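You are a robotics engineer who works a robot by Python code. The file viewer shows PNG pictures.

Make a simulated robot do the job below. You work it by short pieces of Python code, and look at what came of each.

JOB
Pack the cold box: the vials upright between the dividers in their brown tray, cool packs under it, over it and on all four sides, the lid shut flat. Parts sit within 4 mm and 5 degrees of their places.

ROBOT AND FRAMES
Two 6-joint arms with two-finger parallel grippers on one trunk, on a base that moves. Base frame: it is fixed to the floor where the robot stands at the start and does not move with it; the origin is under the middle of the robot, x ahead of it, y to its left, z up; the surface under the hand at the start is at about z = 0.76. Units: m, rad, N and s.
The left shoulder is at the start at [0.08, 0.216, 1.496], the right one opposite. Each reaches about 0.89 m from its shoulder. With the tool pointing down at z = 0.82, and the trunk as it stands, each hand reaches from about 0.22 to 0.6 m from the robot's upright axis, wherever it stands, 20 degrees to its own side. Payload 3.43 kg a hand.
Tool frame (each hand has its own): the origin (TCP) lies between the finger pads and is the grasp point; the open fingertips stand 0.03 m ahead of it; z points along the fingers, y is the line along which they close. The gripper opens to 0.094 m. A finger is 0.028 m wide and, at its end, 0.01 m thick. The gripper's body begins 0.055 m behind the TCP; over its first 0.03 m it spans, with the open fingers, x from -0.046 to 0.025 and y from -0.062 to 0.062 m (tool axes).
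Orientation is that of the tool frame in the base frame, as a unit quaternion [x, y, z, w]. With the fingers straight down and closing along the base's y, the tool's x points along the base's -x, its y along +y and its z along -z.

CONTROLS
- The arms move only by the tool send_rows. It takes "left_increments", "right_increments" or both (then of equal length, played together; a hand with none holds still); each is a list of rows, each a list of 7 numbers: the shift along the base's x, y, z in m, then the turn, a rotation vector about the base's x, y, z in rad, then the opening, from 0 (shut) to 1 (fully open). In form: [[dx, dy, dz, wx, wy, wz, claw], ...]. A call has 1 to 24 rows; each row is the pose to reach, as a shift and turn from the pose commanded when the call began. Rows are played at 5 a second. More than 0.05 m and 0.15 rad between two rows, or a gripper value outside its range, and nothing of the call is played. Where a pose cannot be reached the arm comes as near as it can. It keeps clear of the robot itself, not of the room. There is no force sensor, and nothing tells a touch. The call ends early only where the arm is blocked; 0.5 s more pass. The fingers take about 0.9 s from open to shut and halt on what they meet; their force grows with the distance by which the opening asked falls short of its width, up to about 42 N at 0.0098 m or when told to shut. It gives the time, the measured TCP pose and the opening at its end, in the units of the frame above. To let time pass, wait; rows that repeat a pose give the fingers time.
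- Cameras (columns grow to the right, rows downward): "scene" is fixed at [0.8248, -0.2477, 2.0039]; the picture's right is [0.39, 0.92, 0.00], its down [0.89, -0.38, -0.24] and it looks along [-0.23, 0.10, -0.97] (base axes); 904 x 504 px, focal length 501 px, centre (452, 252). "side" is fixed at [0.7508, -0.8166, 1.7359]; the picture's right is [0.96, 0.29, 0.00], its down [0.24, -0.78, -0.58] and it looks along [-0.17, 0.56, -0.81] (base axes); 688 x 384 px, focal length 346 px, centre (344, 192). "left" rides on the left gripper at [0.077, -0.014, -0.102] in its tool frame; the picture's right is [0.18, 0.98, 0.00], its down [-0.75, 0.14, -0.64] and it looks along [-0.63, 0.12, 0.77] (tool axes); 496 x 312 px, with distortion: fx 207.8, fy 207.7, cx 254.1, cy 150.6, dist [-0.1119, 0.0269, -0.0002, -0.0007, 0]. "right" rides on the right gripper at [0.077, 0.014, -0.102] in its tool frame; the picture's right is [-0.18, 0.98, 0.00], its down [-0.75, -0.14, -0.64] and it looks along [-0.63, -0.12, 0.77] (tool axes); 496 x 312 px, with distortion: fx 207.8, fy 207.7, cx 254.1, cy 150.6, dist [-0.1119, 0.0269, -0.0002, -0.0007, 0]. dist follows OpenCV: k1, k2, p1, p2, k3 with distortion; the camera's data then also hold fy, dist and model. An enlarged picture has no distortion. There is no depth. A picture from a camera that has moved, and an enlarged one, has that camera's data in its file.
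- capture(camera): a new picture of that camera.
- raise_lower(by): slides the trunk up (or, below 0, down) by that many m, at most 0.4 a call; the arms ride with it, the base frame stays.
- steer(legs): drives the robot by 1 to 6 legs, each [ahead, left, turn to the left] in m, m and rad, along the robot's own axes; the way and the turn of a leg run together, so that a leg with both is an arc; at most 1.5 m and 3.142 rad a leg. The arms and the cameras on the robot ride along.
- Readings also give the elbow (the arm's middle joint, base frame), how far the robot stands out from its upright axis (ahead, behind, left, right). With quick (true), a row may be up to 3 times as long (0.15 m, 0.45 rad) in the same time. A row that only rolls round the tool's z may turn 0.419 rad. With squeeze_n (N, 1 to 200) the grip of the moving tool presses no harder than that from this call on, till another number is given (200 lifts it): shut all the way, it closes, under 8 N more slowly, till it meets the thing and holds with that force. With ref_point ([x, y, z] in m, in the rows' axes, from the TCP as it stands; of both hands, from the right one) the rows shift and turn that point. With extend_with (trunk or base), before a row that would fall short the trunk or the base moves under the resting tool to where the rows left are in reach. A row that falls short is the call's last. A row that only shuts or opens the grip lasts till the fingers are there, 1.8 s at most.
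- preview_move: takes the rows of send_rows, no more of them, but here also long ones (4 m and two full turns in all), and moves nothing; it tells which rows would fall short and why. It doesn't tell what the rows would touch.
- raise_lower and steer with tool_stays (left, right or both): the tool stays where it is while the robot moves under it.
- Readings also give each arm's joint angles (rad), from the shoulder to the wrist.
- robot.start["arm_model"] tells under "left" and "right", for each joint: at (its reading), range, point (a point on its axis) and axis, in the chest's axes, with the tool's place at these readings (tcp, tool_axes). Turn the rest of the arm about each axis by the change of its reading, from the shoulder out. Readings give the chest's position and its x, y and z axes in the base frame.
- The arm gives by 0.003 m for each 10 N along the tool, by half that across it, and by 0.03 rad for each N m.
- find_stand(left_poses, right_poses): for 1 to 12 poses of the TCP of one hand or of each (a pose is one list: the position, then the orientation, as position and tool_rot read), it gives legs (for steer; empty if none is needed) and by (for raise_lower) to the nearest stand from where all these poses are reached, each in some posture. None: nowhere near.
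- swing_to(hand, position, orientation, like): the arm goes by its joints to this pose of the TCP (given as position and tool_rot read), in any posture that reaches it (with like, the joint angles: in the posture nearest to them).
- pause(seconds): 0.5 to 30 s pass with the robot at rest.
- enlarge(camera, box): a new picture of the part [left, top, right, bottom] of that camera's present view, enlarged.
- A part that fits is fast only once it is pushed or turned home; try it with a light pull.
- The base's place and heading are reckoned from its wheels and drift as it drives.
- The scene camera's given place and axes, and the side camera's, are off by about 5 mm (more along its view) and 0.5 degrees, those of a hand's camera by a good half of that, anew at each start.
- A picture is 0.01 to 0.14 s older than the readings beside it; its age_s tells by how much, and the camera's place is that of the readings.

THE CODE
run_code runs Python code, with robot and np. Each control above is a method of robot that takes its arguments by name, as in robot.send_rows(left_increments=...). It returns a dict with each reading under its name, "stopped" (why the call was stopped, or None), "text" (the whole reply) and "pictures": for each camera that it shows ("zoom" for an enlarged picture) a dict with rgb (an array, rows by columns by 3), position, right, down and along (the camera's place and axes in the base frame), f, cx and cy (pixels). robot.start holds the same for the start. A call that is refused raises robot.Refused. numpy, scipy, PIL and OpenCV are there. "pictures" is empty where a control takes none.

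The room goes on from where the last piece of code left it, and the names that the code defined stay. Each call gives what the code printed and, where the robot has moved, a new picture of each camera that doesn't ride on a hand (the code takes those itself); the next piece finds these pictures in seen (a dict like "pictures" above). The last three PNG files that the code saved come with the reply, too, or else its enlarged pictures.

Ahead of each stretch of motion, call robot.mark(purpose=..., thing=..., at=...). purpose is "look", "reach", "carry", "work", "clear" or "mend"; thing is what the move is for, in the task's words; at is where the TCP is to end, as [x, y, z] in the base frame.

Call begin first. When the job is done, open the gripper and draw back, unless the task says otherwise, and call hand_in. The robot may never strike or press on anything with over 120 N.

Request:
begin()

```text
The code runs in /workdir/runs/start0.
t: 0.0
left_position: [0.5139, 0.1371, 1.0466]
left_tool_rot: [0.0, 1.0, 0.001, 0.0]
left_gripper_width: 0.0941
left_joint angles: [-0.18, 0.279, 0.0, 1.707, 0.0, -1.986, 0.18]
left_elbow: [0.2128, 0.1942, 1.1588]
right_position: [0.5219, -0.3193, 1.046]
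right_tool_rot: [0.0, 1.0, -0.001, 0.0]
right_gripper_width: 0.0941
right_joint angles: [0.232, 0.316, 0.0, 1.655, 0.0, -1.969, -0.232]
right_elbow: [0.2216, -0.246, 1.162]
trunk travel left (down, up): [-0.827, 0.013]
robot x, y, heading: [0.0003, 0.0012, 0.001]
stands out: [0.569, 0.332, 0.304, 0.382]
chest position: [0.0, -0.0002, 1.4947]
chest axes: [[1.0, 0.0, -0.0002], [0.0, 1.0, 0.0], [0.0002, 0.0, 1.0]]
at 0 s; pictures: scene, side
```

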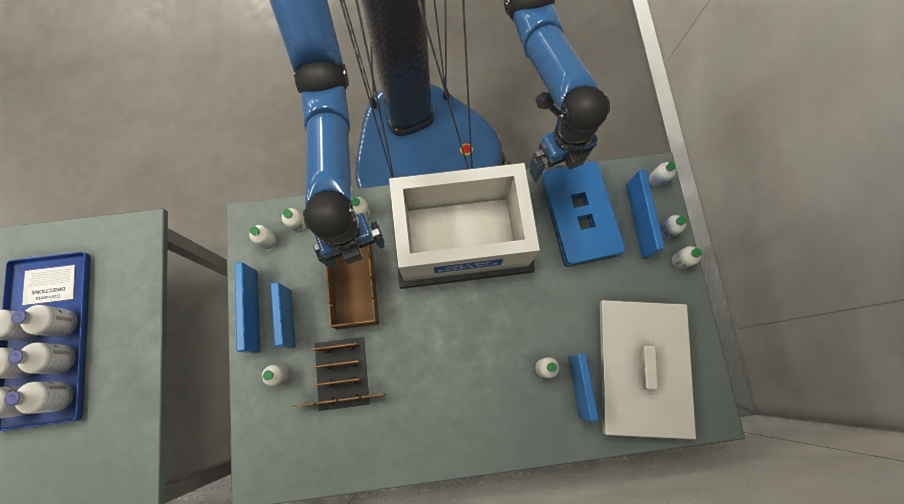

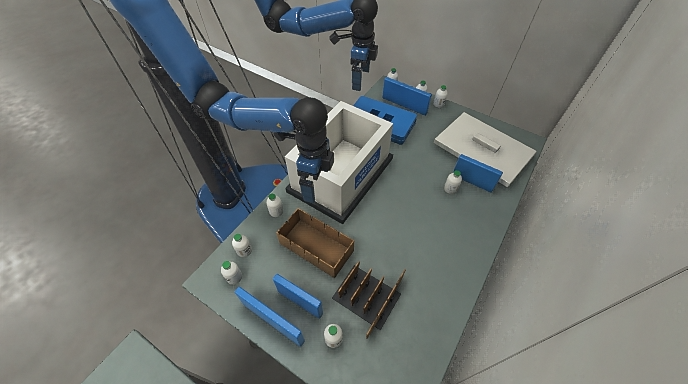

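```python
print(robot.start.keys())
print(robot.start['text'])
for k,v in robot.start['pictures'].items():
    print(k,{a:(b if a!='rgb' else b.shape) for a,b in v.items()})
print(robot.start['arm_model'])
r=robot.enlarge(camera='scene',box=[370,140,570,300])
r=robot.enlarge(camera='scene',box=[220,180,420,430])
r=robot.enlarge(camera='scene',box=[520,140,720,300])
```

```text
dict_keys(['stopped', 'text', 't', 'left_position', 'left_tool_rot', 'left_gripper_width', 'left_joint angles', 'left_elbow', 'right_position', 'right_tool_rot', 'right_gripper_width', 'right_joint angles', 'right_elbow', 'trunk travel left (down, up)', 'robot x, y, heading', 'stands out', 'chest position', 'chest axes', 'pictures', 'arm_model'])
t: 0.0
left_position: [0.5139, 0.1371, 1.0466]
left_tool_rot: [0.0, 1.0, 0.001, 0.0]
left_gripper_width: 0.0941
left_joint angles: [-0.18, 0.279, 0.0, 1.707, 0.0, -1.986, 0.18]
left_elbow: [0.2128, 0.1942, 1.1588]
right_position: [0.5219, -0.3193, 1.046]
right_tool_rot: [0.0, 1.0, -0.001, 0.0]
right_gripper_width: 0.0941
right_joint angles: [0.232, 0.316, 0.0, 1.655, 0.0, -1.969, -0.232]
right_elbow: [0.2216, -0.246, 1.162]
trunk travel left (down, up): [-0.827, 0.013]
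robot x, y, heading: [0.0003, 0.0012, 0.001]
stands out: [0.569, 0.332, 0.304, 0.382]
chest position: [0.0, -0.0002, 1.4947]
chest axes: [[1.0, 0.0, -0.0002], [0.0, 1.0, 0.0], [0.0002, 0.0, 1.0]]
scene {'position': array([ 0.8248, -0.2477,  2.0039]), 'right': array([0.3907, 0.9205, 0.    ]), 'down': array([ 0.8925, -0.3788, -0.2448]), 'along': array([-0.2253,  0.0956, -0.9696]), 'f': 501.4, 'cx': 452.0, 'cy': 252.0, 'age_s': 0.074, 'rgb': (504, 904, 3)}
right {'position': array([ 0.4454, -0.3048,  1.1485]), 'right': array([ 1.839e-01,  9.829e-01, -6.000e-04]), 'down': array([ 0.7538, -0.1406,  0.6418]), 'along': array([ 0.6308, -0.1184, -0.7668]), 'f': 207.8, 'cx': 254.1, 'cy': 150.6, 'fy': 207.7, 'dist': array([-0.1119,  0.0269, -0.0002, -0.0007,  0.    ]), 'model': 'radial', 'age_s': 0.021, 'rgb': (312, 496, 3)}
left {'position': array([0.4365, 0.1243, 1.1472]), 'right': array([-1.846e-01,  9.828e-01, -5.000e-04]), 'down': array([0.7536, 0.1419, 0.6419]), 'along': array([ 0.6309,  0.1181, -0.7668]), 'f': 207.8, 'cx': 254.1, 'cy': 150.6, 'fy': 207.7, 'dist': array([-0.1119,  0.0269, -0.0002, -0.0007,  0.    ]), 'model': 'radial', 'age_s': 0.048, 'rgb': (312, 496, 3)}
side {'position': array([ 0.7508, -0.8166,  1.7359]), 'right': array([0.9558, 0.294 , 0.    ]), 'down': array([ 0.2392, -0.7775, -0.5816]), 'along': array([-0.171 ,  0.5559, -0.8135]), 'f': 345.7, 'cx': 344.0, 'cy': 192.0, 'age_s': 0.064, 'rgb': (384, 688, 3)}
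{'left': {'at': [-0.17942, 0.27855, 0.0, 1.70746, 0.0, -1.98618, 0.17942], 'range': [[-1.8675, 1.8675], [-1.15192, 2.16421], [0.0, 0.0], [0.03491, 2.56563], [-2.86234, 2.86234], [-2.00713, 2.00713], [-3.00197, 3.00197]], 'point': [[0.0796, 0.2157, 0.1021], [0.0796, 0.2157, 0.0002], [0.1091, 0.2104, -0.1043], [0.2128, 0.1915, -0.338], [0.319, 0.1723, -0.3309], [0.5134, 0.137, -0.2437], [0.5134, 0.137, -0.3137]], 'axis': [[-0.0002, 0.0, 1.0], [-0.1784, -0.984, 0.0], [0.0, 0.0, 0.0], [-0.1784, -0.984, 0.0], [-0.9002, 0.1632, -0.4036], [-0.1784, -0.984, 0.0], [-0.0002, 0.0, 1.0]], 'slides': [False, False, False, False, False, False, False], 'tcp': [0.5134, 0.137, -0.4487], 'tool_axes': [[-1.0, 0.0, -0.0002], [0.0, 1.0, 0.0], [0.0002, 0.0, -1.0]]}, 'right': {'at': [0.23161, 0.31503, 0.0, 1.65422, 0.0, -1.96908, -0.23161], 'range': [[-1.8675, 1.8675], [-1.15192, 2.16421], [0.0, 0.0], [0.03491, 2.56563], [-2.86234, 2.86234], [-2.00713, 2.00713], [-3.00197, 3.00197]], 'point': [[0.0796, -0.2156, 0.1021], [0.0796, -0.2156, 0.0002], [0.1125, -0.2233, -0.1031], [0.2233, -0.2494, -0.3329], [0.3284, -0.2742, -0.3275], [0.5221, -0.3199, -0.2437], [0.5221, -0.3199, -0.3137]], 'axis': [[0.0002, 0.0, -1.0], [-0.2295, -0.9733, 0.0], [0.0, 0.0, 0.0], [-0.2295, -0.9733, 0.0], [0.897, -0.2115, 0.3882], [-0.2296, -0.9733, 0.0001], [0.0004, -0.0001, -1.0]], 'slides': [False, False, False, False, False, False, False], 'tcp': [0.5222, -0.3199, -0.4487], 'tool_axes': [[-1.0, 0.0, -0.0004], [0.0, 1.0, -0.0001], [0.0004, -0.0001, -1.0]]}}
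at 0 s; pictures: 002_zoom.png, 003_zoom.png, 004_zoom.png
```

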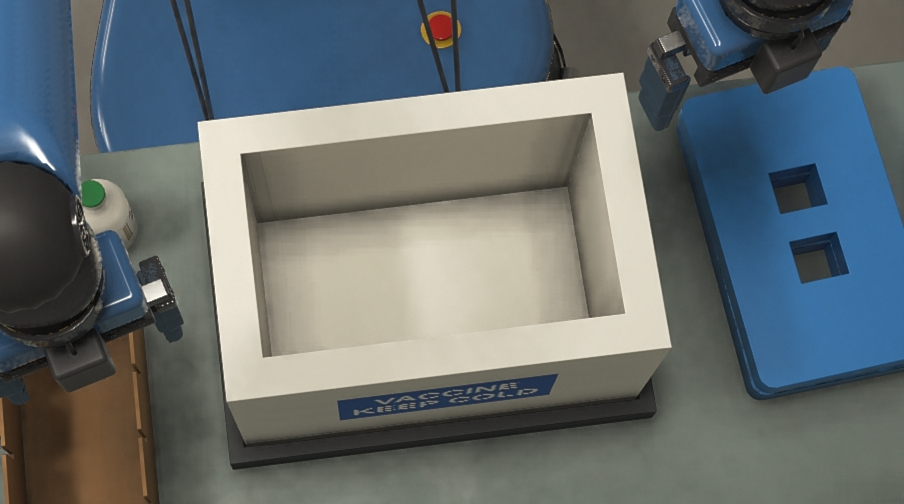

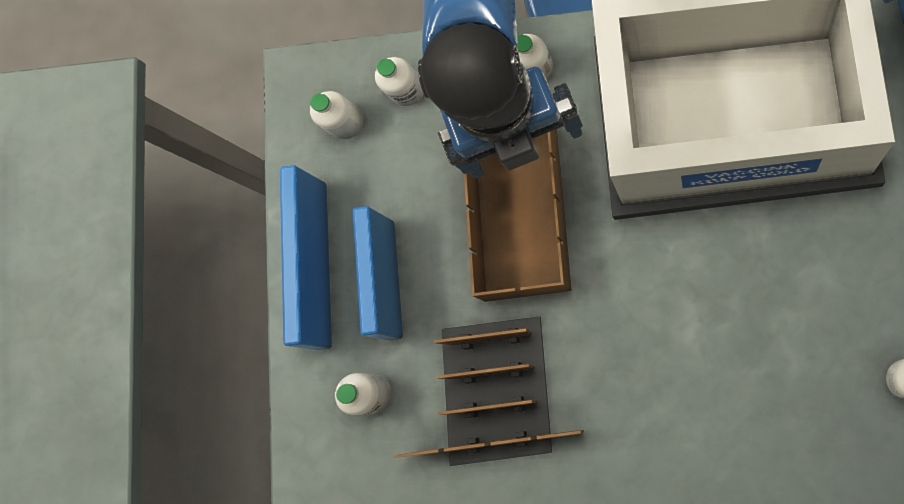

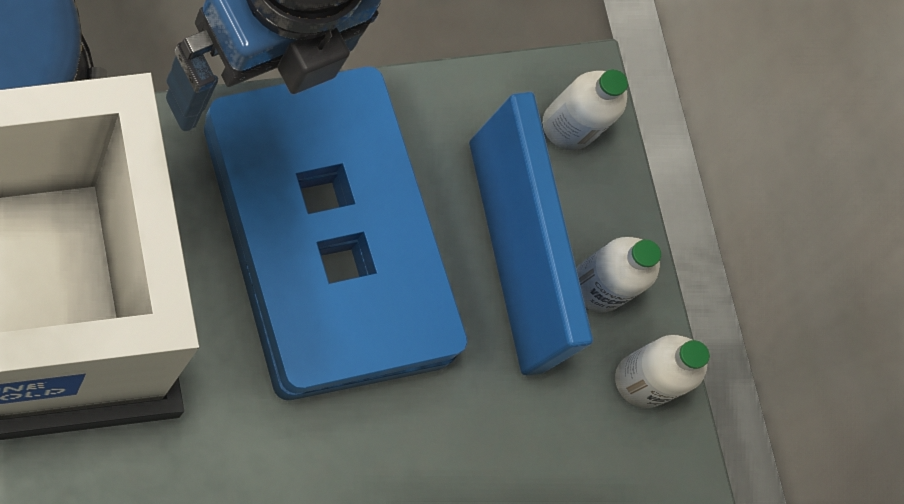

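```python
r=robot.enlarge(camera='scene',box=[280,325,400,420])
r=robot.enlarge(camera='side',box=[320,255,420,345])
r=robot.enlarge(camera='side',box=[265,200,365,285])
```

```text
at 0 s; pictures: 005_zoom.png, 006_zoom.png, 007_zoom.png
```

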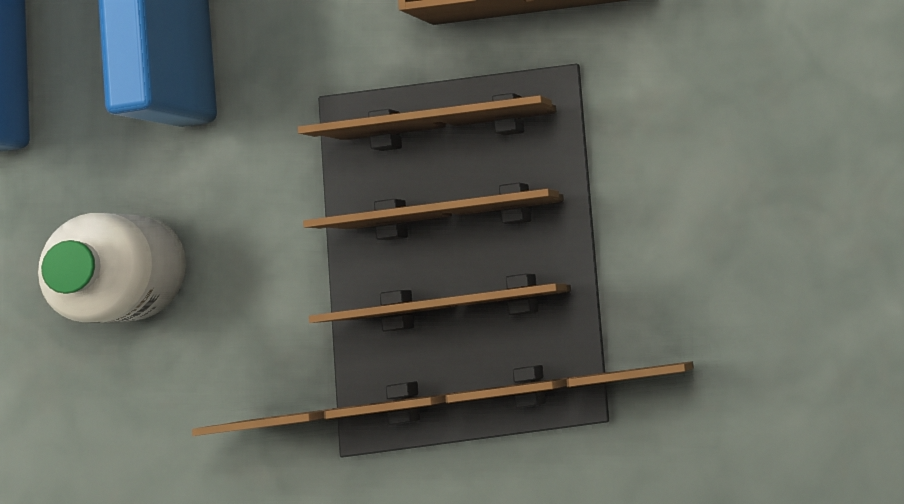

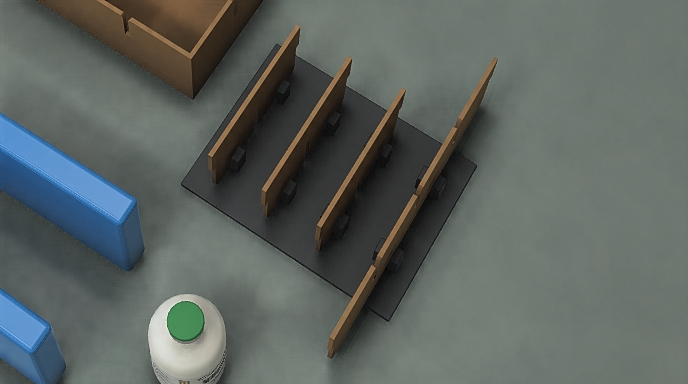

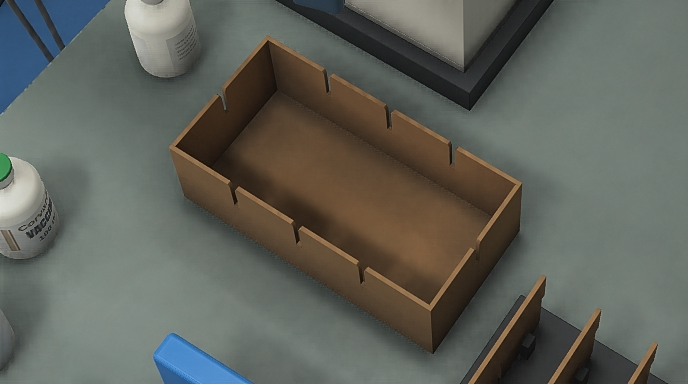

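```python
r=robot.enlarge(camera='side',box=[340,60,460,160])
r=robot.enlarge(camera='side',box=[420,100,550,205])
r=robot.enlarge(camera='scene',box=[520,285,720,450])
```

```text
at 0 s; pictures: 008_zoom.png, 009_zoom.png, 010_zoom.png
```

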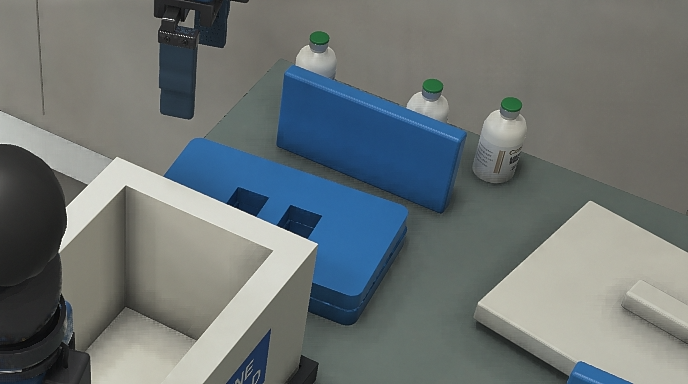

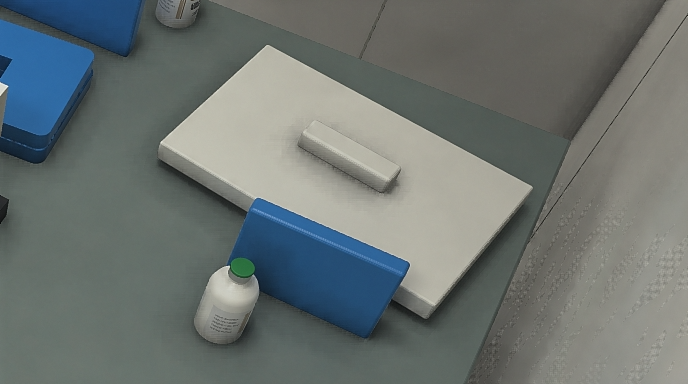

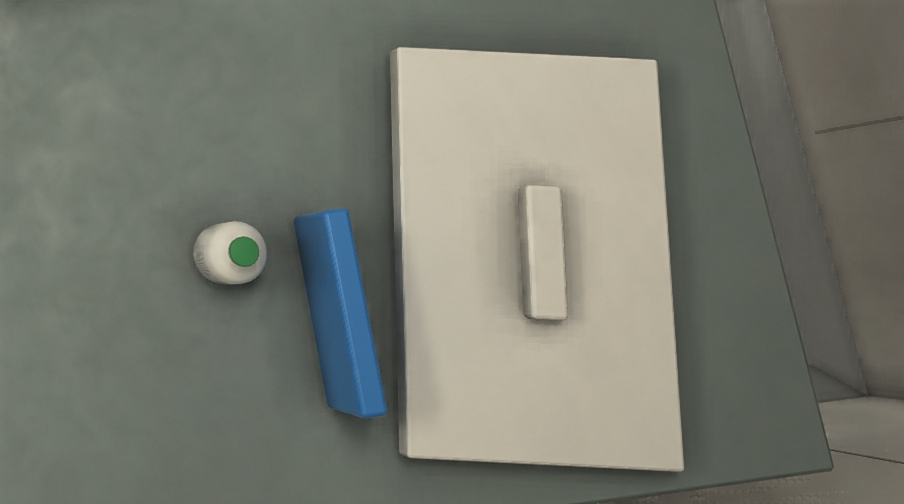

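```python
from PIL import Image
import cv2
for c in ['left','right']:
    p=robot.capture(camera=c)['pictures'][c]
    Image.fromarray(p['rgb']).resize((992,624),Image.LANCZOS).save(c+'.png')
```

```text
at 0 s; pictures: left.png, right.png
```

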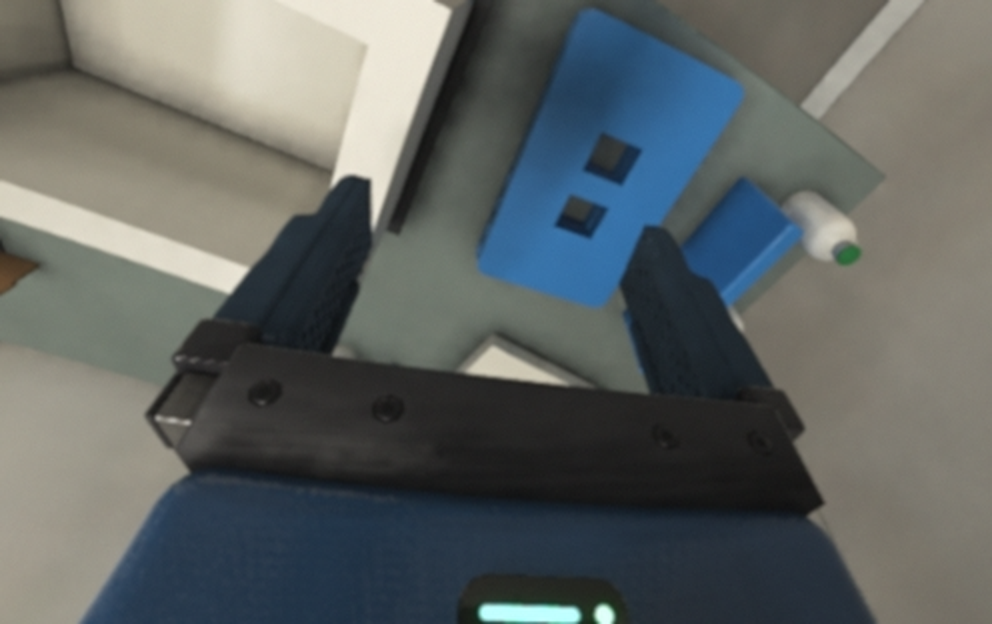

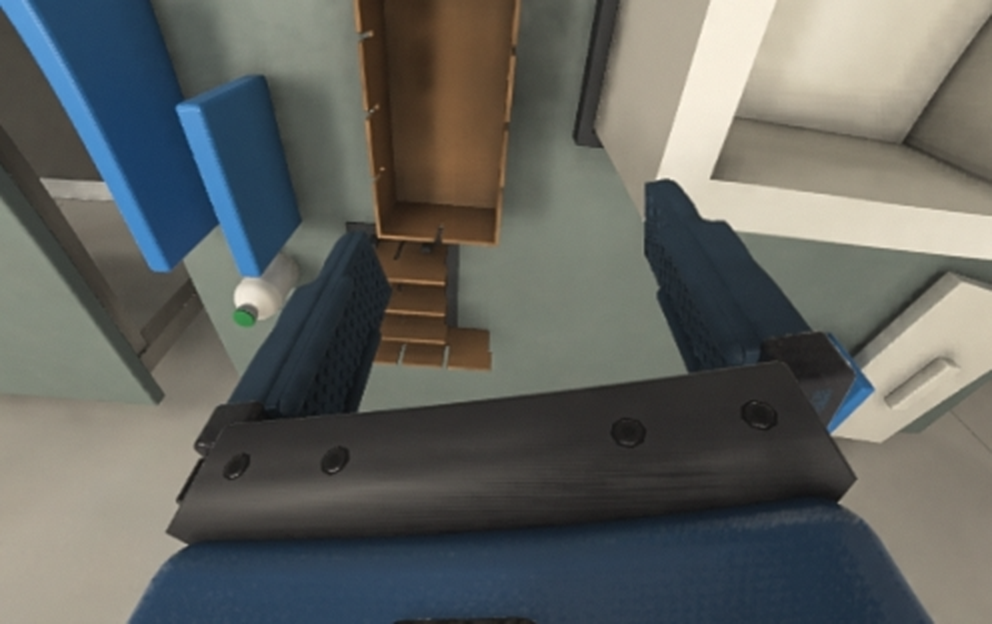

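```python
import numpy as np, cv2, pickle
from PIL import Image, ImageDraw
from scipy.spatial.transform import Rotation as Rot
from scipy.optimize import least_squares
np.set_printoptions(precision=4,suppress=True,linewidth=160)
Z={}
def zoom(name,cam,box,save=True):
    p=robot.enlarge(camera=cam,box=list(box))['pictures']['zoom']
    p=dict(p); p['cam']=cam; p['box']=box
    Z[name]=p
    if save: Image.fromarray(p['rgb']).save(name+'.png')
    return p
p=zoom('a','scene',[385,155,545,295])
print({a:(b if a!='rgb' else b.shape) for a,b in p.items()})
p=zoom('b','side',[280,95,400,230])
print({a:(b if a!='rgb' else b.shape) for a,b in p.items()})
p=zoom('c','left',[150,0,400,160])
print({a:(b if a!='rgb' else b.shape) for a,b in p.items()})
```

```text
{'position': array([ 0.8248, -0.2477,  2.0039]), 'right': array([0.3907, 0.9205, 0.    ]), 'down': array([ 0.8925, -0.3788, -0.2448]), 'along': array([-0.2253,  0.0956, -0.9696]), 'f': 1804.9, 'cx': 405.2, 'cy': 349.2, 'age_s': 0.074, 'rgb': (504, 904, 3), 'cam': 'scene', 'box': [385, 155, 545, 295]}
{'position': array([ 0.7508, -0.8166,  1.7359]), 'right': array([0.9558, 0.294 , 0.    ]), 'down': array([ 0.2392, -0.7775, -0.5816]), 'along': array([-0.171 ,  0.5559, -0.8135]), 'f': 983.2, 'cx': 355.4, 'cy': 275.9, 'age_s': 0.064, 'rgb': (384, 688, 3), 'cam': 'side', 'box': [280, 95, 400, 230]}
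{'position': array([0.4365, 0.1243, 1.1472]), 'right': array([-0.1846,  0.9828, -0.0005]), 'down': array([0.7536, 0.1419, 0.6419]), 'along': array([ 0.6309,  0.1181, -0.7668]), 'f': 365.5, 'cx': 204.6, 'cy': 293.9, 'age_s': 0.048, 'rgb': (312, 496, 3), 'cam': 'left', 'box': [150, 0, 400, 160]}
at 0 s; pictures: a.png, b.png, c.png
```

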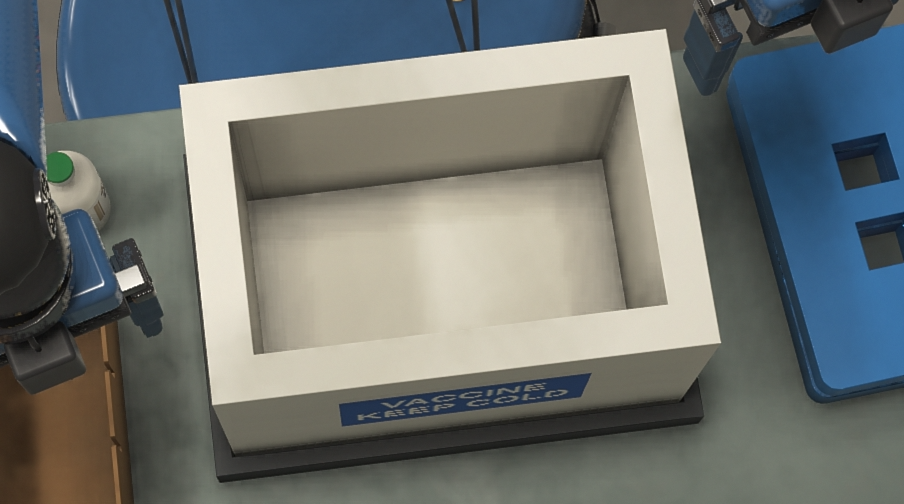

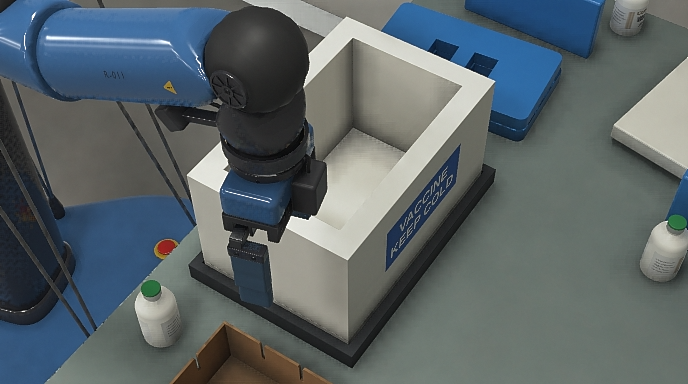

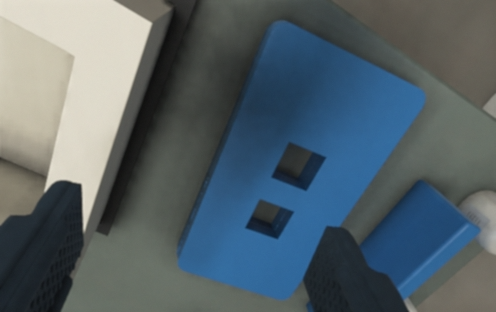

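```python
def ray(p,u,v):
    if 'dist' in p and p.get('dist') is not None:
        K=np.array([[p['f'],0,p['cx']],[0,p['fy'],p['cy']],[0,0,1]])
        x,y=cv2.undistortPointsIter(np.array([[[u,v]]],float),K,np.array(p['dist']),None,None,(3,50,1e-9))[0,0]
    else:
        x=(u-p['cx'])/p['f']; y=(v-p['cy'])/p['f']
    d=p['right']*x+p['down']*y+p['along']
    return np.array(p['position']),d/np.linalg.norm(d)
def hit(p,u,v,z):
    o,d=ray(p,u,v); return o+d*(z-o[2])/d[2]
def proj(p,X):
    X=np.atleast_2d(X)-p['position']
    x=X@p['right']/(X@p['along']); y=X@p['down']/(X@p['along'])
    if 'dist' in p and p.get('dist') is not None:
        k1,k2,p1,p2,k3=p['dist']; r2=x*x+y*y; s=1+k1*r2+k2*r2*r2+k3*r2**3
        xd=x*s+2*p1*x*y+p2*(r2+2*x*x); yd=y*s+p1*(r2+2*y*y)+2*p2*x*y
        return np.c_[xd*p['f']+p['cx'],yd*p['fy']+p['cy']]
    return np.c_[x*p['f']+p['cx'],y*p['f']+p['cy']]
def tri(*obs):
    A=np.zeros((3,3)); b=np.zeros(3); R=[]
    for p,u,v in obs:
        o,d=ray(p,u,v); M=np.eye(3)-np.outer(d,d); A+=M; b+=M@o; R.append((o,M))
    X=np.linalg.solve(A,b)
    return X,[round(float(np.linalg.norm(M@(X-o))*1000),1) for o,M in R]
a,b=Z['a'],Z['b']
for n,pa,pb in [('outer near-left',(666,29.5),(347,17)),('outer far-left',(720.5,343),(494.5,82)),('outer far-right',(213,405),(348.5,260)),('outer near-right',(179.5,85),(187,176)),
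  ('inner near-left',(629.5,75),(353,38)),('inner far-left',(667.5,304),(462,85.5)),('inner far-right',(254,354.5),(340,229)),('floor near-left',(602,159),(353,128)),('base far right top',(216,477),(353,360))]:
    print(n,tri((a,*pa),(b,*pb)))
```

```text
outer near-left (array([0.4573, 0.0887, 0.9488]), [4.6, 4.6])
outer far-left (array([0.6534, 0.0335, 0.9455]), [3.5, 3.5])
outer far-right (array([ 0.5702, -0.263 ,  0.9509]), [3.2, 3.2])
outer near-right (array([ 0.3725, -0.207 ,  0.9505]), [4.1, 4.1])
inner near-left (array([0.4757, 0.0548, 0.9485]), [4.2, 4.2])
inner far-left (array([0.6195, 0.0135, 0.9488]), [3.6, 3.6])
inner far-right (array([ 0.5509, -0.2289,  0.9519]), [2.9, 2.9])
floor near-left (array([0.4756, 0.0535, 0.7973]), [4.4, 4.4])
base far right top (array([ 0.5796, -0.2819,  0.7925]), [4.0, 4.0])
at 0 s; pictures: none, as the robot has not moved
```

```python
def z6(name,cam,cu,cv,k=6,save=True):
    W,H={'scene':(904,504),'side':(688,384),'left':(496,312),'right':(496,312)}[cam]
    w,h=W/k,H/k
    l=int(round(min(max(cu-w/2,0),W-w))); t=int(round(min(max(cv-h/2,0),H-h)))
    return zoom(name,cam,[l,t,min(W,l+int(round(w))),min(H,t+int(round(h)))],save)
z6('s_tray','scene',350,288)
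z6('s_rack','scene',338,373)
z6('s_rpacks','scene',270,305,5)
```

```text
at 0 s; pictures: s_tray.png, s_rack.png, s_rpacks.png
```

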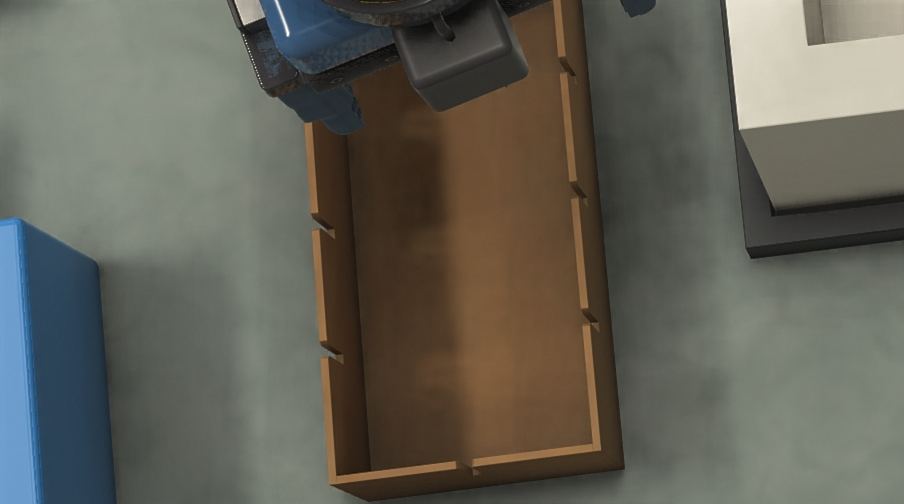

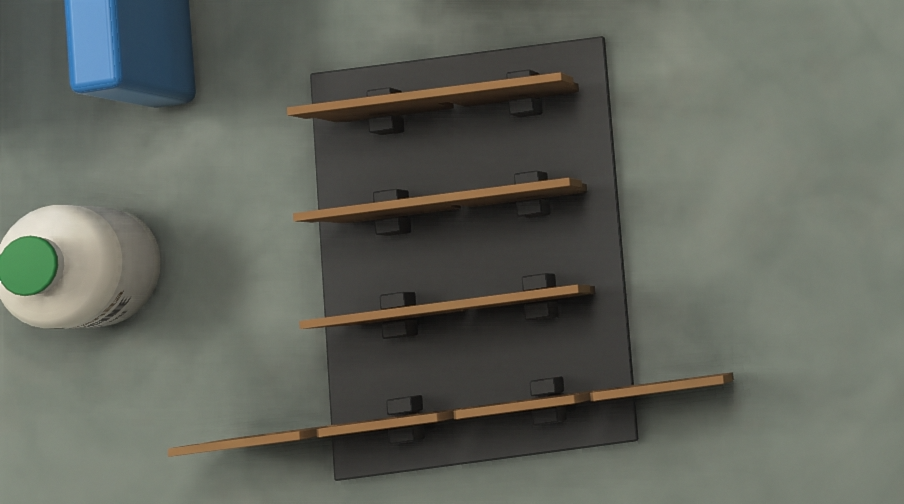

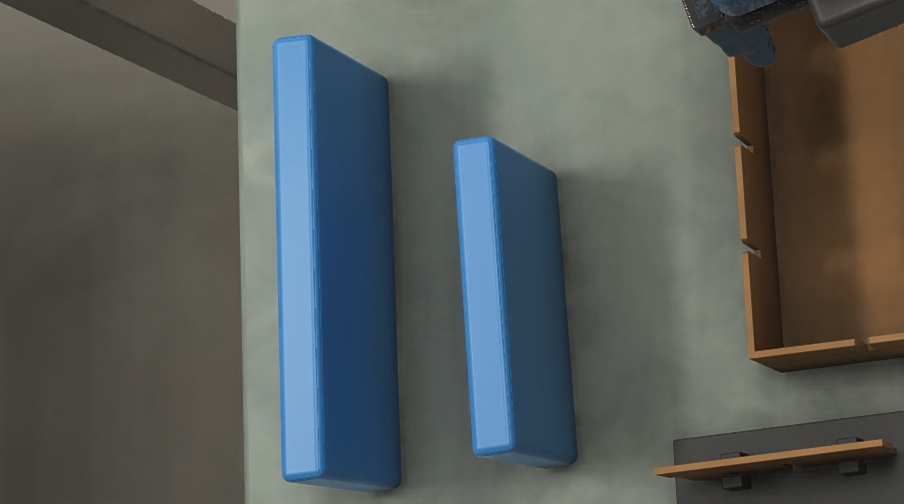

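```python
z6('d_tray','side',316,242,5)
z6('d_rack','side',368,299,5)
z6('d_rpacks','side',280,310,4.5)
```

```text
at 0 s; pictures: d_tray.png, d_rack.png, d_rpacks.png
```

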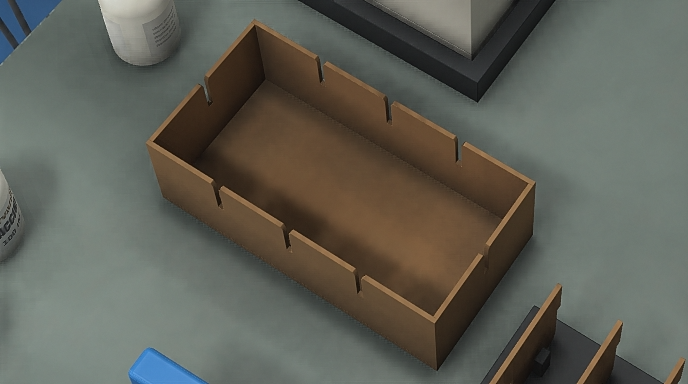

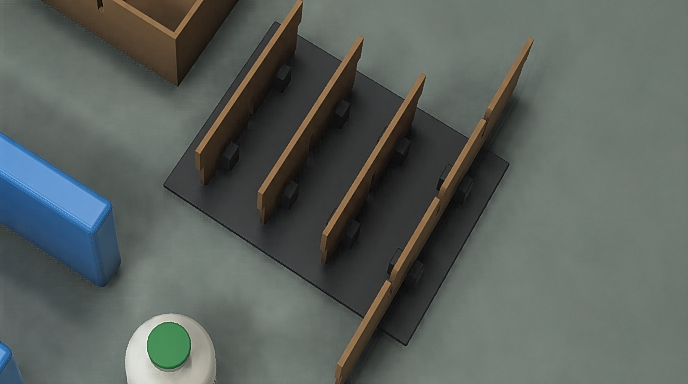

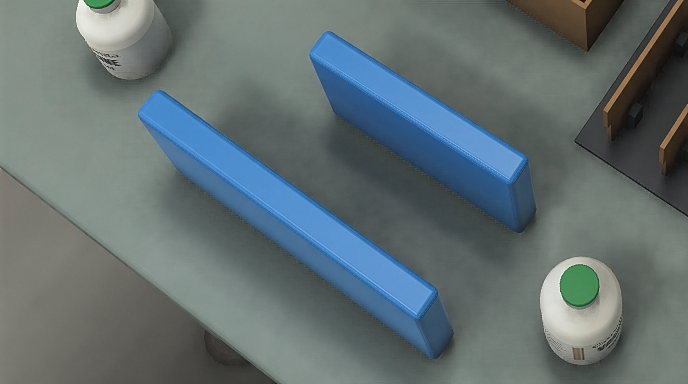

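```python
def big(name,k=2):
    Image.fromarray(Z[name]['rgb']).resize((Z[name]['rgb'].shape[1]*k,Z[name]['rgb'].shape[0]*k),Image.BICUBIC).save(name+'.png')
z6('r_tray','right',215,65,2.4,False);big('r_tray')
z6('r_rack','right',215,150,4,False);big('r_rack')
z6('r_packs','right',90,80,2,False);big('r_packs')
```

```text
at 0 s; pictures: r_tray.png, r_rack.png, r_packs.png
```

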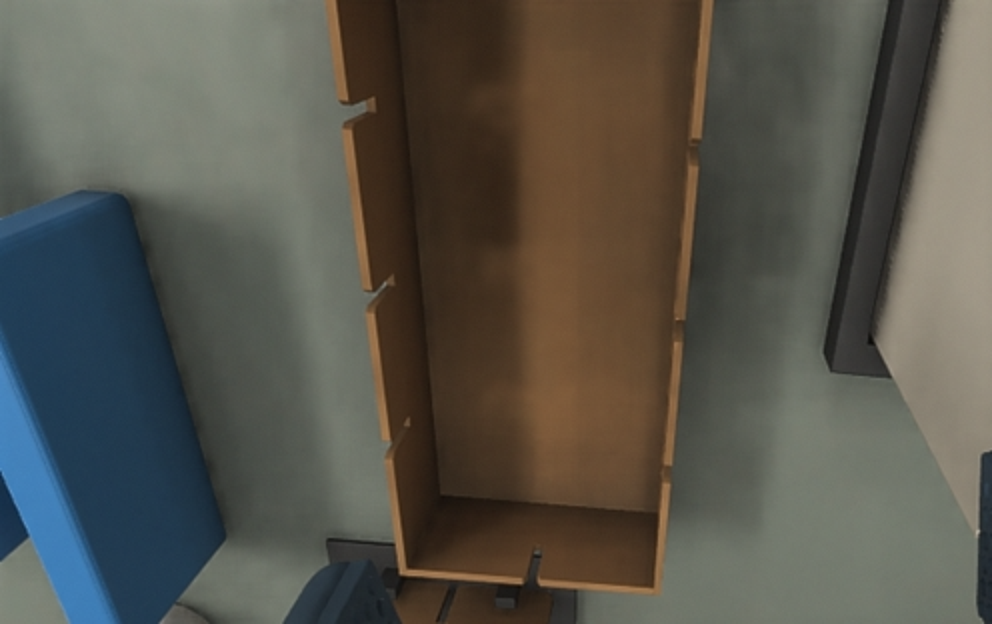

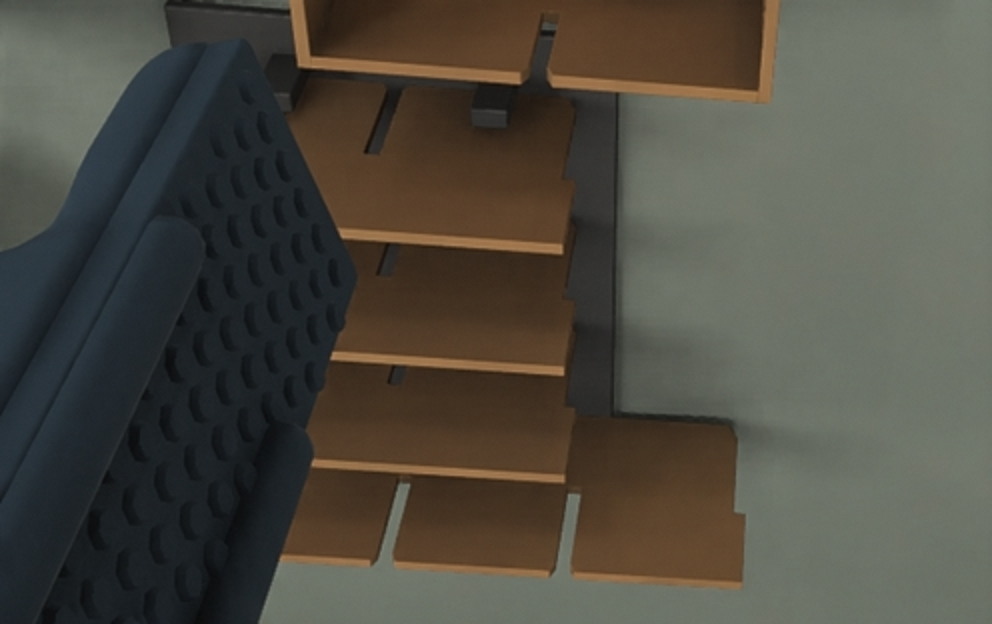

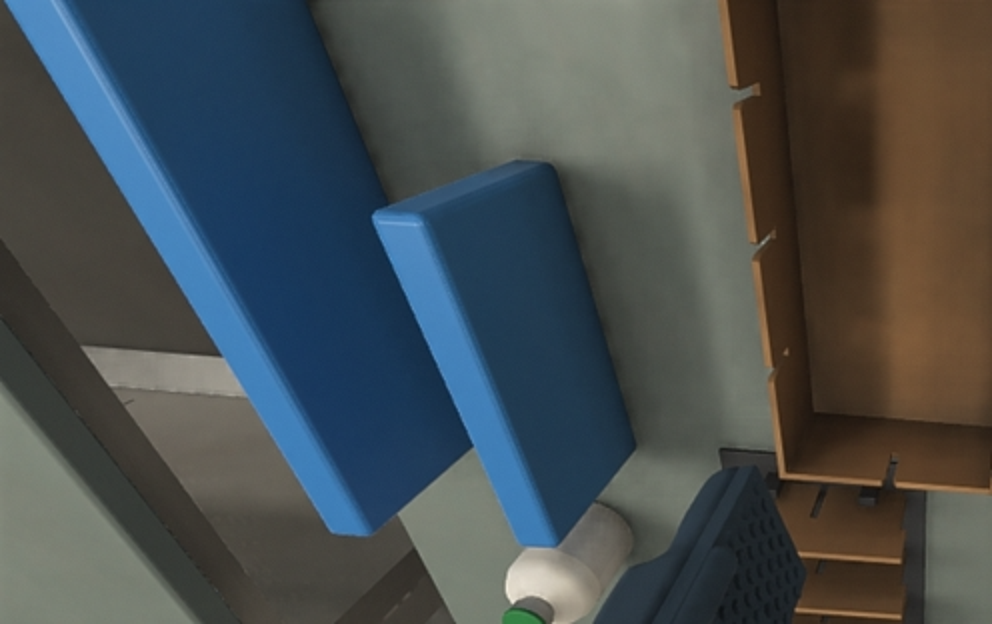

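```python
S=robot.start['pictures']; sc=S['scene']; sd=S['side']
for n,pa,pb in [('tray far right top',('s_tray',331,485),('d_tray',435,320)),('tray far left top',('s_tray',599,450),('d_tray',535,182)),('tray far right bot',('s_tray',365,501),('d_tray',438,370)),('tray far left bot',('s_tray',625,468),('d_tray',533,235)),
 ('rack c1',('s_rack',311,74),('d_rack',164,185)),('rack c2',('s_rack',604,37),('d_rack',276,22)),('rack c3',('s_rack',637,440),('d_rack',509,163)),('rack c4',('s_rack',335,479),('d_rack',406,344)),
 ('div1 r',('s_rack',288,112),('d_rack',198,152)),('div1 l',('s_rack',561,77),('d_rack',300,1)),('div3 r',('s_rack',300,325),('d_rack',324,234)),('div3 l',('s_rack',579,289),('d_rack',423,74)),('long l',('s_rack',723,378),('d_rack',531,39)),
 ('longpack near',('s_rpacks',292,37),('d_rpacks',149,101)),('longpack far',('s_rpacks',303,476),('d_rpacks',426,304)),('shortpack near',('s_rpacks',473,140),('d_rpacks',320,42)),('shortpack far',('s_rpacks',493,451),('d_rpacks',518,169)),
 ('vial',('s_rack',27,265),('d_rack',169,344))]:
    print(n,*tri((Z[pa[0]],*pa[1:]),(Z[pb[0]],*pb[1:])))
for n,pa,pb in [('v1',(254,230),(226,265)),('v2',(286,212),(237,237)),('v3',(355,201),(272,195)),('v4',(267,376),(332,329)),('v5',(552,369),(457,173)),('v6',(671,166),(393,70)),('v7',(681,220),(422,81)),('v8',(696,252),(443,87)),('lid',(650,367),(487,139)),('tab1',(227,205),(183,285)),('tab2',(745,438),(543,138)),('tab3',(673,152),(385,76))]:
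    print(n,*tri((sc,*pa),(sd,*pb)))
z6('d_lhand','side',355,55,4)
z6('s_lhand','scene',565,130,4.5)
z6('d_rhand','side',305,160,4)
```

```text
tray far right top [ 0.6115 -0.4603  0.8447] [1.9, 1.9]
tray far left top [ 0.6394 -0.3612  0.8418] [2.6, 2.6]
tray far right bot [ 0.6114 -0.4621  0.7775] [2.8, 2.8]
tray far left bot [ 0.6395 -0.3609  0.7721] [2.9, 2.9]
rack c1 [ 0.622  -0.5198  0.7776] [2.2, 2.2]
rack c2 [ 0.6543 -0.4064  0.775 ] [2.6, 2.6]
rack c3 [ 0.8049 -0.4495  0.7747] [1.8, 1.8]
rack c4 [ 0.7724 -0.5628  0.7769] [1.6, 1.6]
div1 r [ 0.6426 -0.5181  0.8429] [1.9, 1.9]
div1 l [ 0.6706 -0.4184  0.8403] [2.0, 2.0]
div3 r [ 0.7179 -0.5398  0.8422] [1.4, 1.4]
div3 l [ 0.7465 -0.4396  0.8396] [1.7, 1.7]
long l [ 0.7983 -0.4017  0.8384] [2.3, 2.3]
longpack near [ 0.396  -0.5996  0.8754] [3.1, 3.1]
longpack far [ 0.5876 -0.6551  0.8735] [1.4, 1.4]
shortpack near [ 0.4742 -0.5382  0.8737] [2.9, 2.9]
shortpack far [ 0.6102 -0.574   0.8738] [1.5, 1.5]
vial [ 0.6607 -0.6197  0.8646] [1.6, 1.6]
v1 [ 0.3315 -0.5455  0.8653] [3.6, 3.6]
v2 [ 0.3204 -0.461   0.8678] [4.5, 4.5]
v3 [ 0.3583 -0.3002  0.8705] [3.1, 3.1]
v4 [ 0.6605 -0.6195  0.8697] [0.5, 0.5]
v5 [ 0.894  -0.0346  0.8564] [1.2, 1.2]
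v6 [0.5722 0.4486 0.8546] [4.7, 4.7]
v7 [0.7034 0.3976 0.8636] [2.7, 2.7]
v8 [0.7878 0.3951 0.856 ] [4.6, 4.6]
lid [0.981  0.1765 0.8333] [3.7, 3.7]
tab1 [ 0.2044 -0.6105  0.783 ] [3.8, 3.8]
tab2 [1.2169 0.3335 0.7542] [1.6, 1.6]
tab3 [0.5235 0.528  0.7626] [10.0, 10.0]
at 0 s; pictures: d_lhand.png, s_lhand.png, d_rhand.png
```

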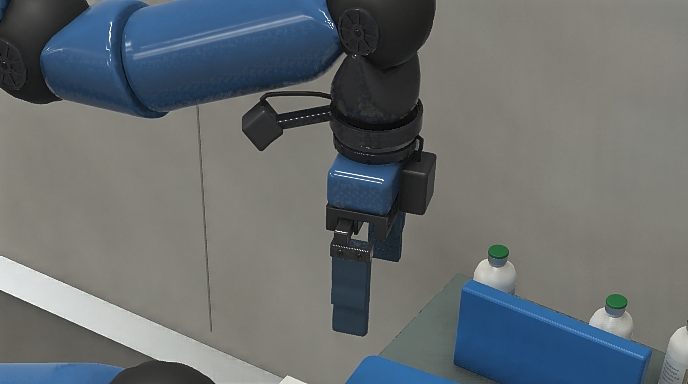

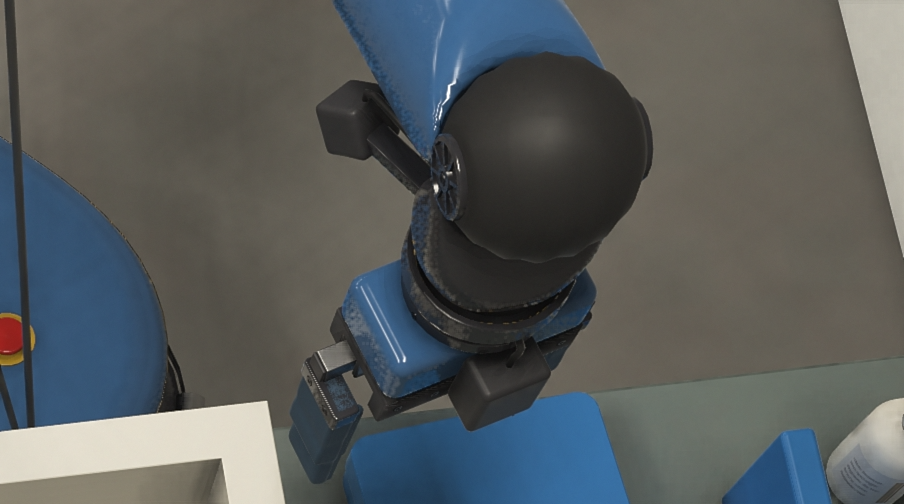

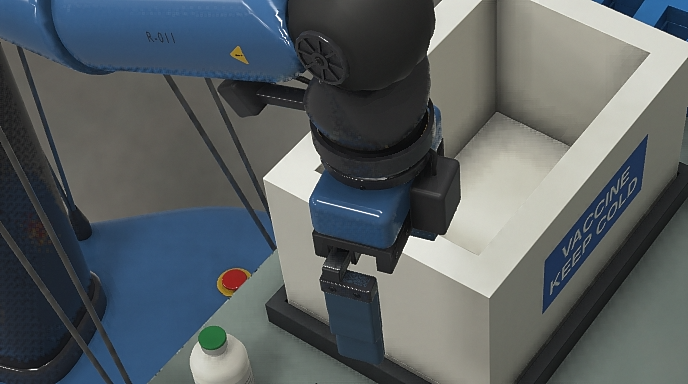

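```python
lib = r'''
import numpy as np, cv2, pickle
from PIL import Image, ImageDraw
from scipy.spatial.transform import Rotation as Rot
from scipy.optimize import least_squares
from scipy.ndimage import map_coordinates, gaussian_filter
SIZES={'scene':(904,504),'side':(688,384),'left':(496,312),'right':(496,312)}
def Rz(a): 
    c,s=np.cos(a),np.sin(a); return np.array([[c,-s,0],[s,c,0],[0,0,1.]])
def rv(v): return cv2.Rodrigues(np.asarray(v,float))[0]
def cub_edges(c,h,r=0.,faces=None):
    # edges of a cuboid: (p0,p1,radius,n1,n2)
    c=np.array(c,float);h=np.array(h,float);E=[]
    for a in range(3):
        b,d=(a+1)%3,(a+2)%3
        for sb in(-1,1):
            for sd in(-1,1):
                p=np.zeros(3);p[b]=sb*(h[b]-r);p[d]=sd*(h[d]-r);q=p.copy();p[a]=-(h[a]-r);q[a]=h[a]-r
                n1=np.zeros(3);n1[b]=sb;n2=np.zeros(3);n2[d]=sd
                E.append((c+p,c+q,r,n1,n2))
    return E
def seg(p,q): return (np.array(p,float),np.array(q,float),0.,np.zeros(3),np.zeros(3))
def rect(cx,cy,hx,hy,z,m=0):
    return [seg((cx-hx+m,cy-hy,z),(cx+hx-m,cy-hy,z)),seg((cx-hx+m,cy+hy,z),(cx+hx-m,cy+hy,z)),seg((cx-hx,cy-hy+m,z),(cx-hx,cy+hy-m,z)),seg((cx+hx,cy-hy+m,z),(cx+hx,cy+hy-m,z))]
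def hollow(hx,hy,ix,iy,z0,zf,z1):
    return [((0,0,(z0+zf)/2),(hx,hy,(zf-z0)/2))]+[((s*(hx+ix)/2,0,(z0+z1)/2),((hx-ix)/2,hy,(z1-z0)/2)) for s in(-1,1)]+[((0,s*(hy+iy)/2,(z0+z1)/2),(hx,(hy-iy)/2,(z1-z0)/2)) for s in(-1,1)]
'''
exec(lib)
SH={}   # shots: name -> dict(cam, tiles)
def shot(name,cam,region=None,k=5):
    W,H=SIZES[cam]
    if region is None: region=(0,0,W,H)
    l,t,r_,b=region; w,h=W/k,H/k
    nx=max(1,int(np.ceil((r_-l-w)/(w*0.92)))+1); ny=max(1,int(np.ceil((b-t-h)/(h*0.9)))+1)
    xs=np.linspace(l,r_-w,nx) if nx>1 else [(l+r_-w)/2]; ys=np.linspace(t,b-h,ny) if ny>1 else [(t+b-h)/2]
    tiles=[]
    for y in ys:
        for x in xs:
            x=min(max(x,0),W-w); y=min(max(y,0),H-h)
            p=dict(robot.enlarge(camera=cam,box=[int(x),int(y),int(x+w),int(y+h)])['pictures']['zoom']); tiles.append(p)
    # mosaic
    f=np.median([p['f'] for p in tiles])
    x0=min(-p['cx']/p['f'] for p in tiles); x1=max((W-p['cx'])/p['f'] for p in tiles)
    y0=min(-p['cy']/p['f'] for p in tiles); y1=max((H-p['cy'])/p['f'] for p in tiles)
    MW,MH=int((x1-x0)*f),int((y1-y0)*f); cx,cy=-x0*f,-y0*f
    acc=np.zeros((MH,MW,3),np.float32); ws=np.zeros((MH,MW),np.float32)
    yy,xx=np.mgrid[0:H,0:W]; wt=(np.minimum(np.minimum(xx,W-1-xx),np.minimum(yy,H-1-yy)).clip(0,25)).astype(np.float32)+1e-3
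    for p in tiles:
        s=f/p['f']; M=np.array([[s,0,(0.5-p['cx'])*s+cx-0.5],[0,s,(0.5-p['cy'])*s+cy-0.5]])
        im=cv2.warpAffine(p['rgb'].astype(np.float32),M,(MW,MH),flags=cv2.INTER_CUBIC,borderMode=cv2.BORDER_REPLICATE); w_=cv2.warpAffine(wt,M,(MW,MH))
        acc+=im*w_[...,None]; ws+=w_
    rgb=(acc/np.maximum(ws,1e-6)[...,None]).clip(0,255).astype(np.uint8)
    p=tiles[0]
    R=np.c_[p['right'],p['down'],p['along']]; U,_,Vt=np.linalg.svd(R); R=U@Vt
    SH[name]=dict(name=name,cam=cam,rgb=rgb,f=f,cx=cx,cy=cy,pos=np.array(p['position']),R=R,valid=ws>0.5,spread=np.ptp([q['position'] for q in tiles],axis=0))
    return SH[name]
import time; t0=time.time()
for n,c,reg,k in [('s0','scene',(215,135,760,450),5),('d0','side',(175,55,555,360),5),('l0','left',(0,0,496,200),3),('r0','right',(0,0,496,230),3)]:
    s=shot(n,c,reg,k); print(n,s['rgb'].shape,s['f'],s['spread'],time.time()-t0)
for n in ['s0','l0','r0']:
    im=Image.fromarray(SH[n]['rgb']); im.thumbnail((1600,1600)); im.save(n+'.png')
```

```text
s0 (1574, 2722, 3) 2501.9 [0. 0. 0.] 15.868968725204468
d0 (1534, 1910, 3) 1735.9 [0. 0. 0.] 25.560539960861206
l0 (591, 1444, 3) 535.0 [0. 0. 0.] 31.31796383857727
r0 (679, 1444, 3) 535.0 [0. 0. 0.] 36.86251497268677
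at 0 s; pictures: s0.png, l0.png, r0.png
```

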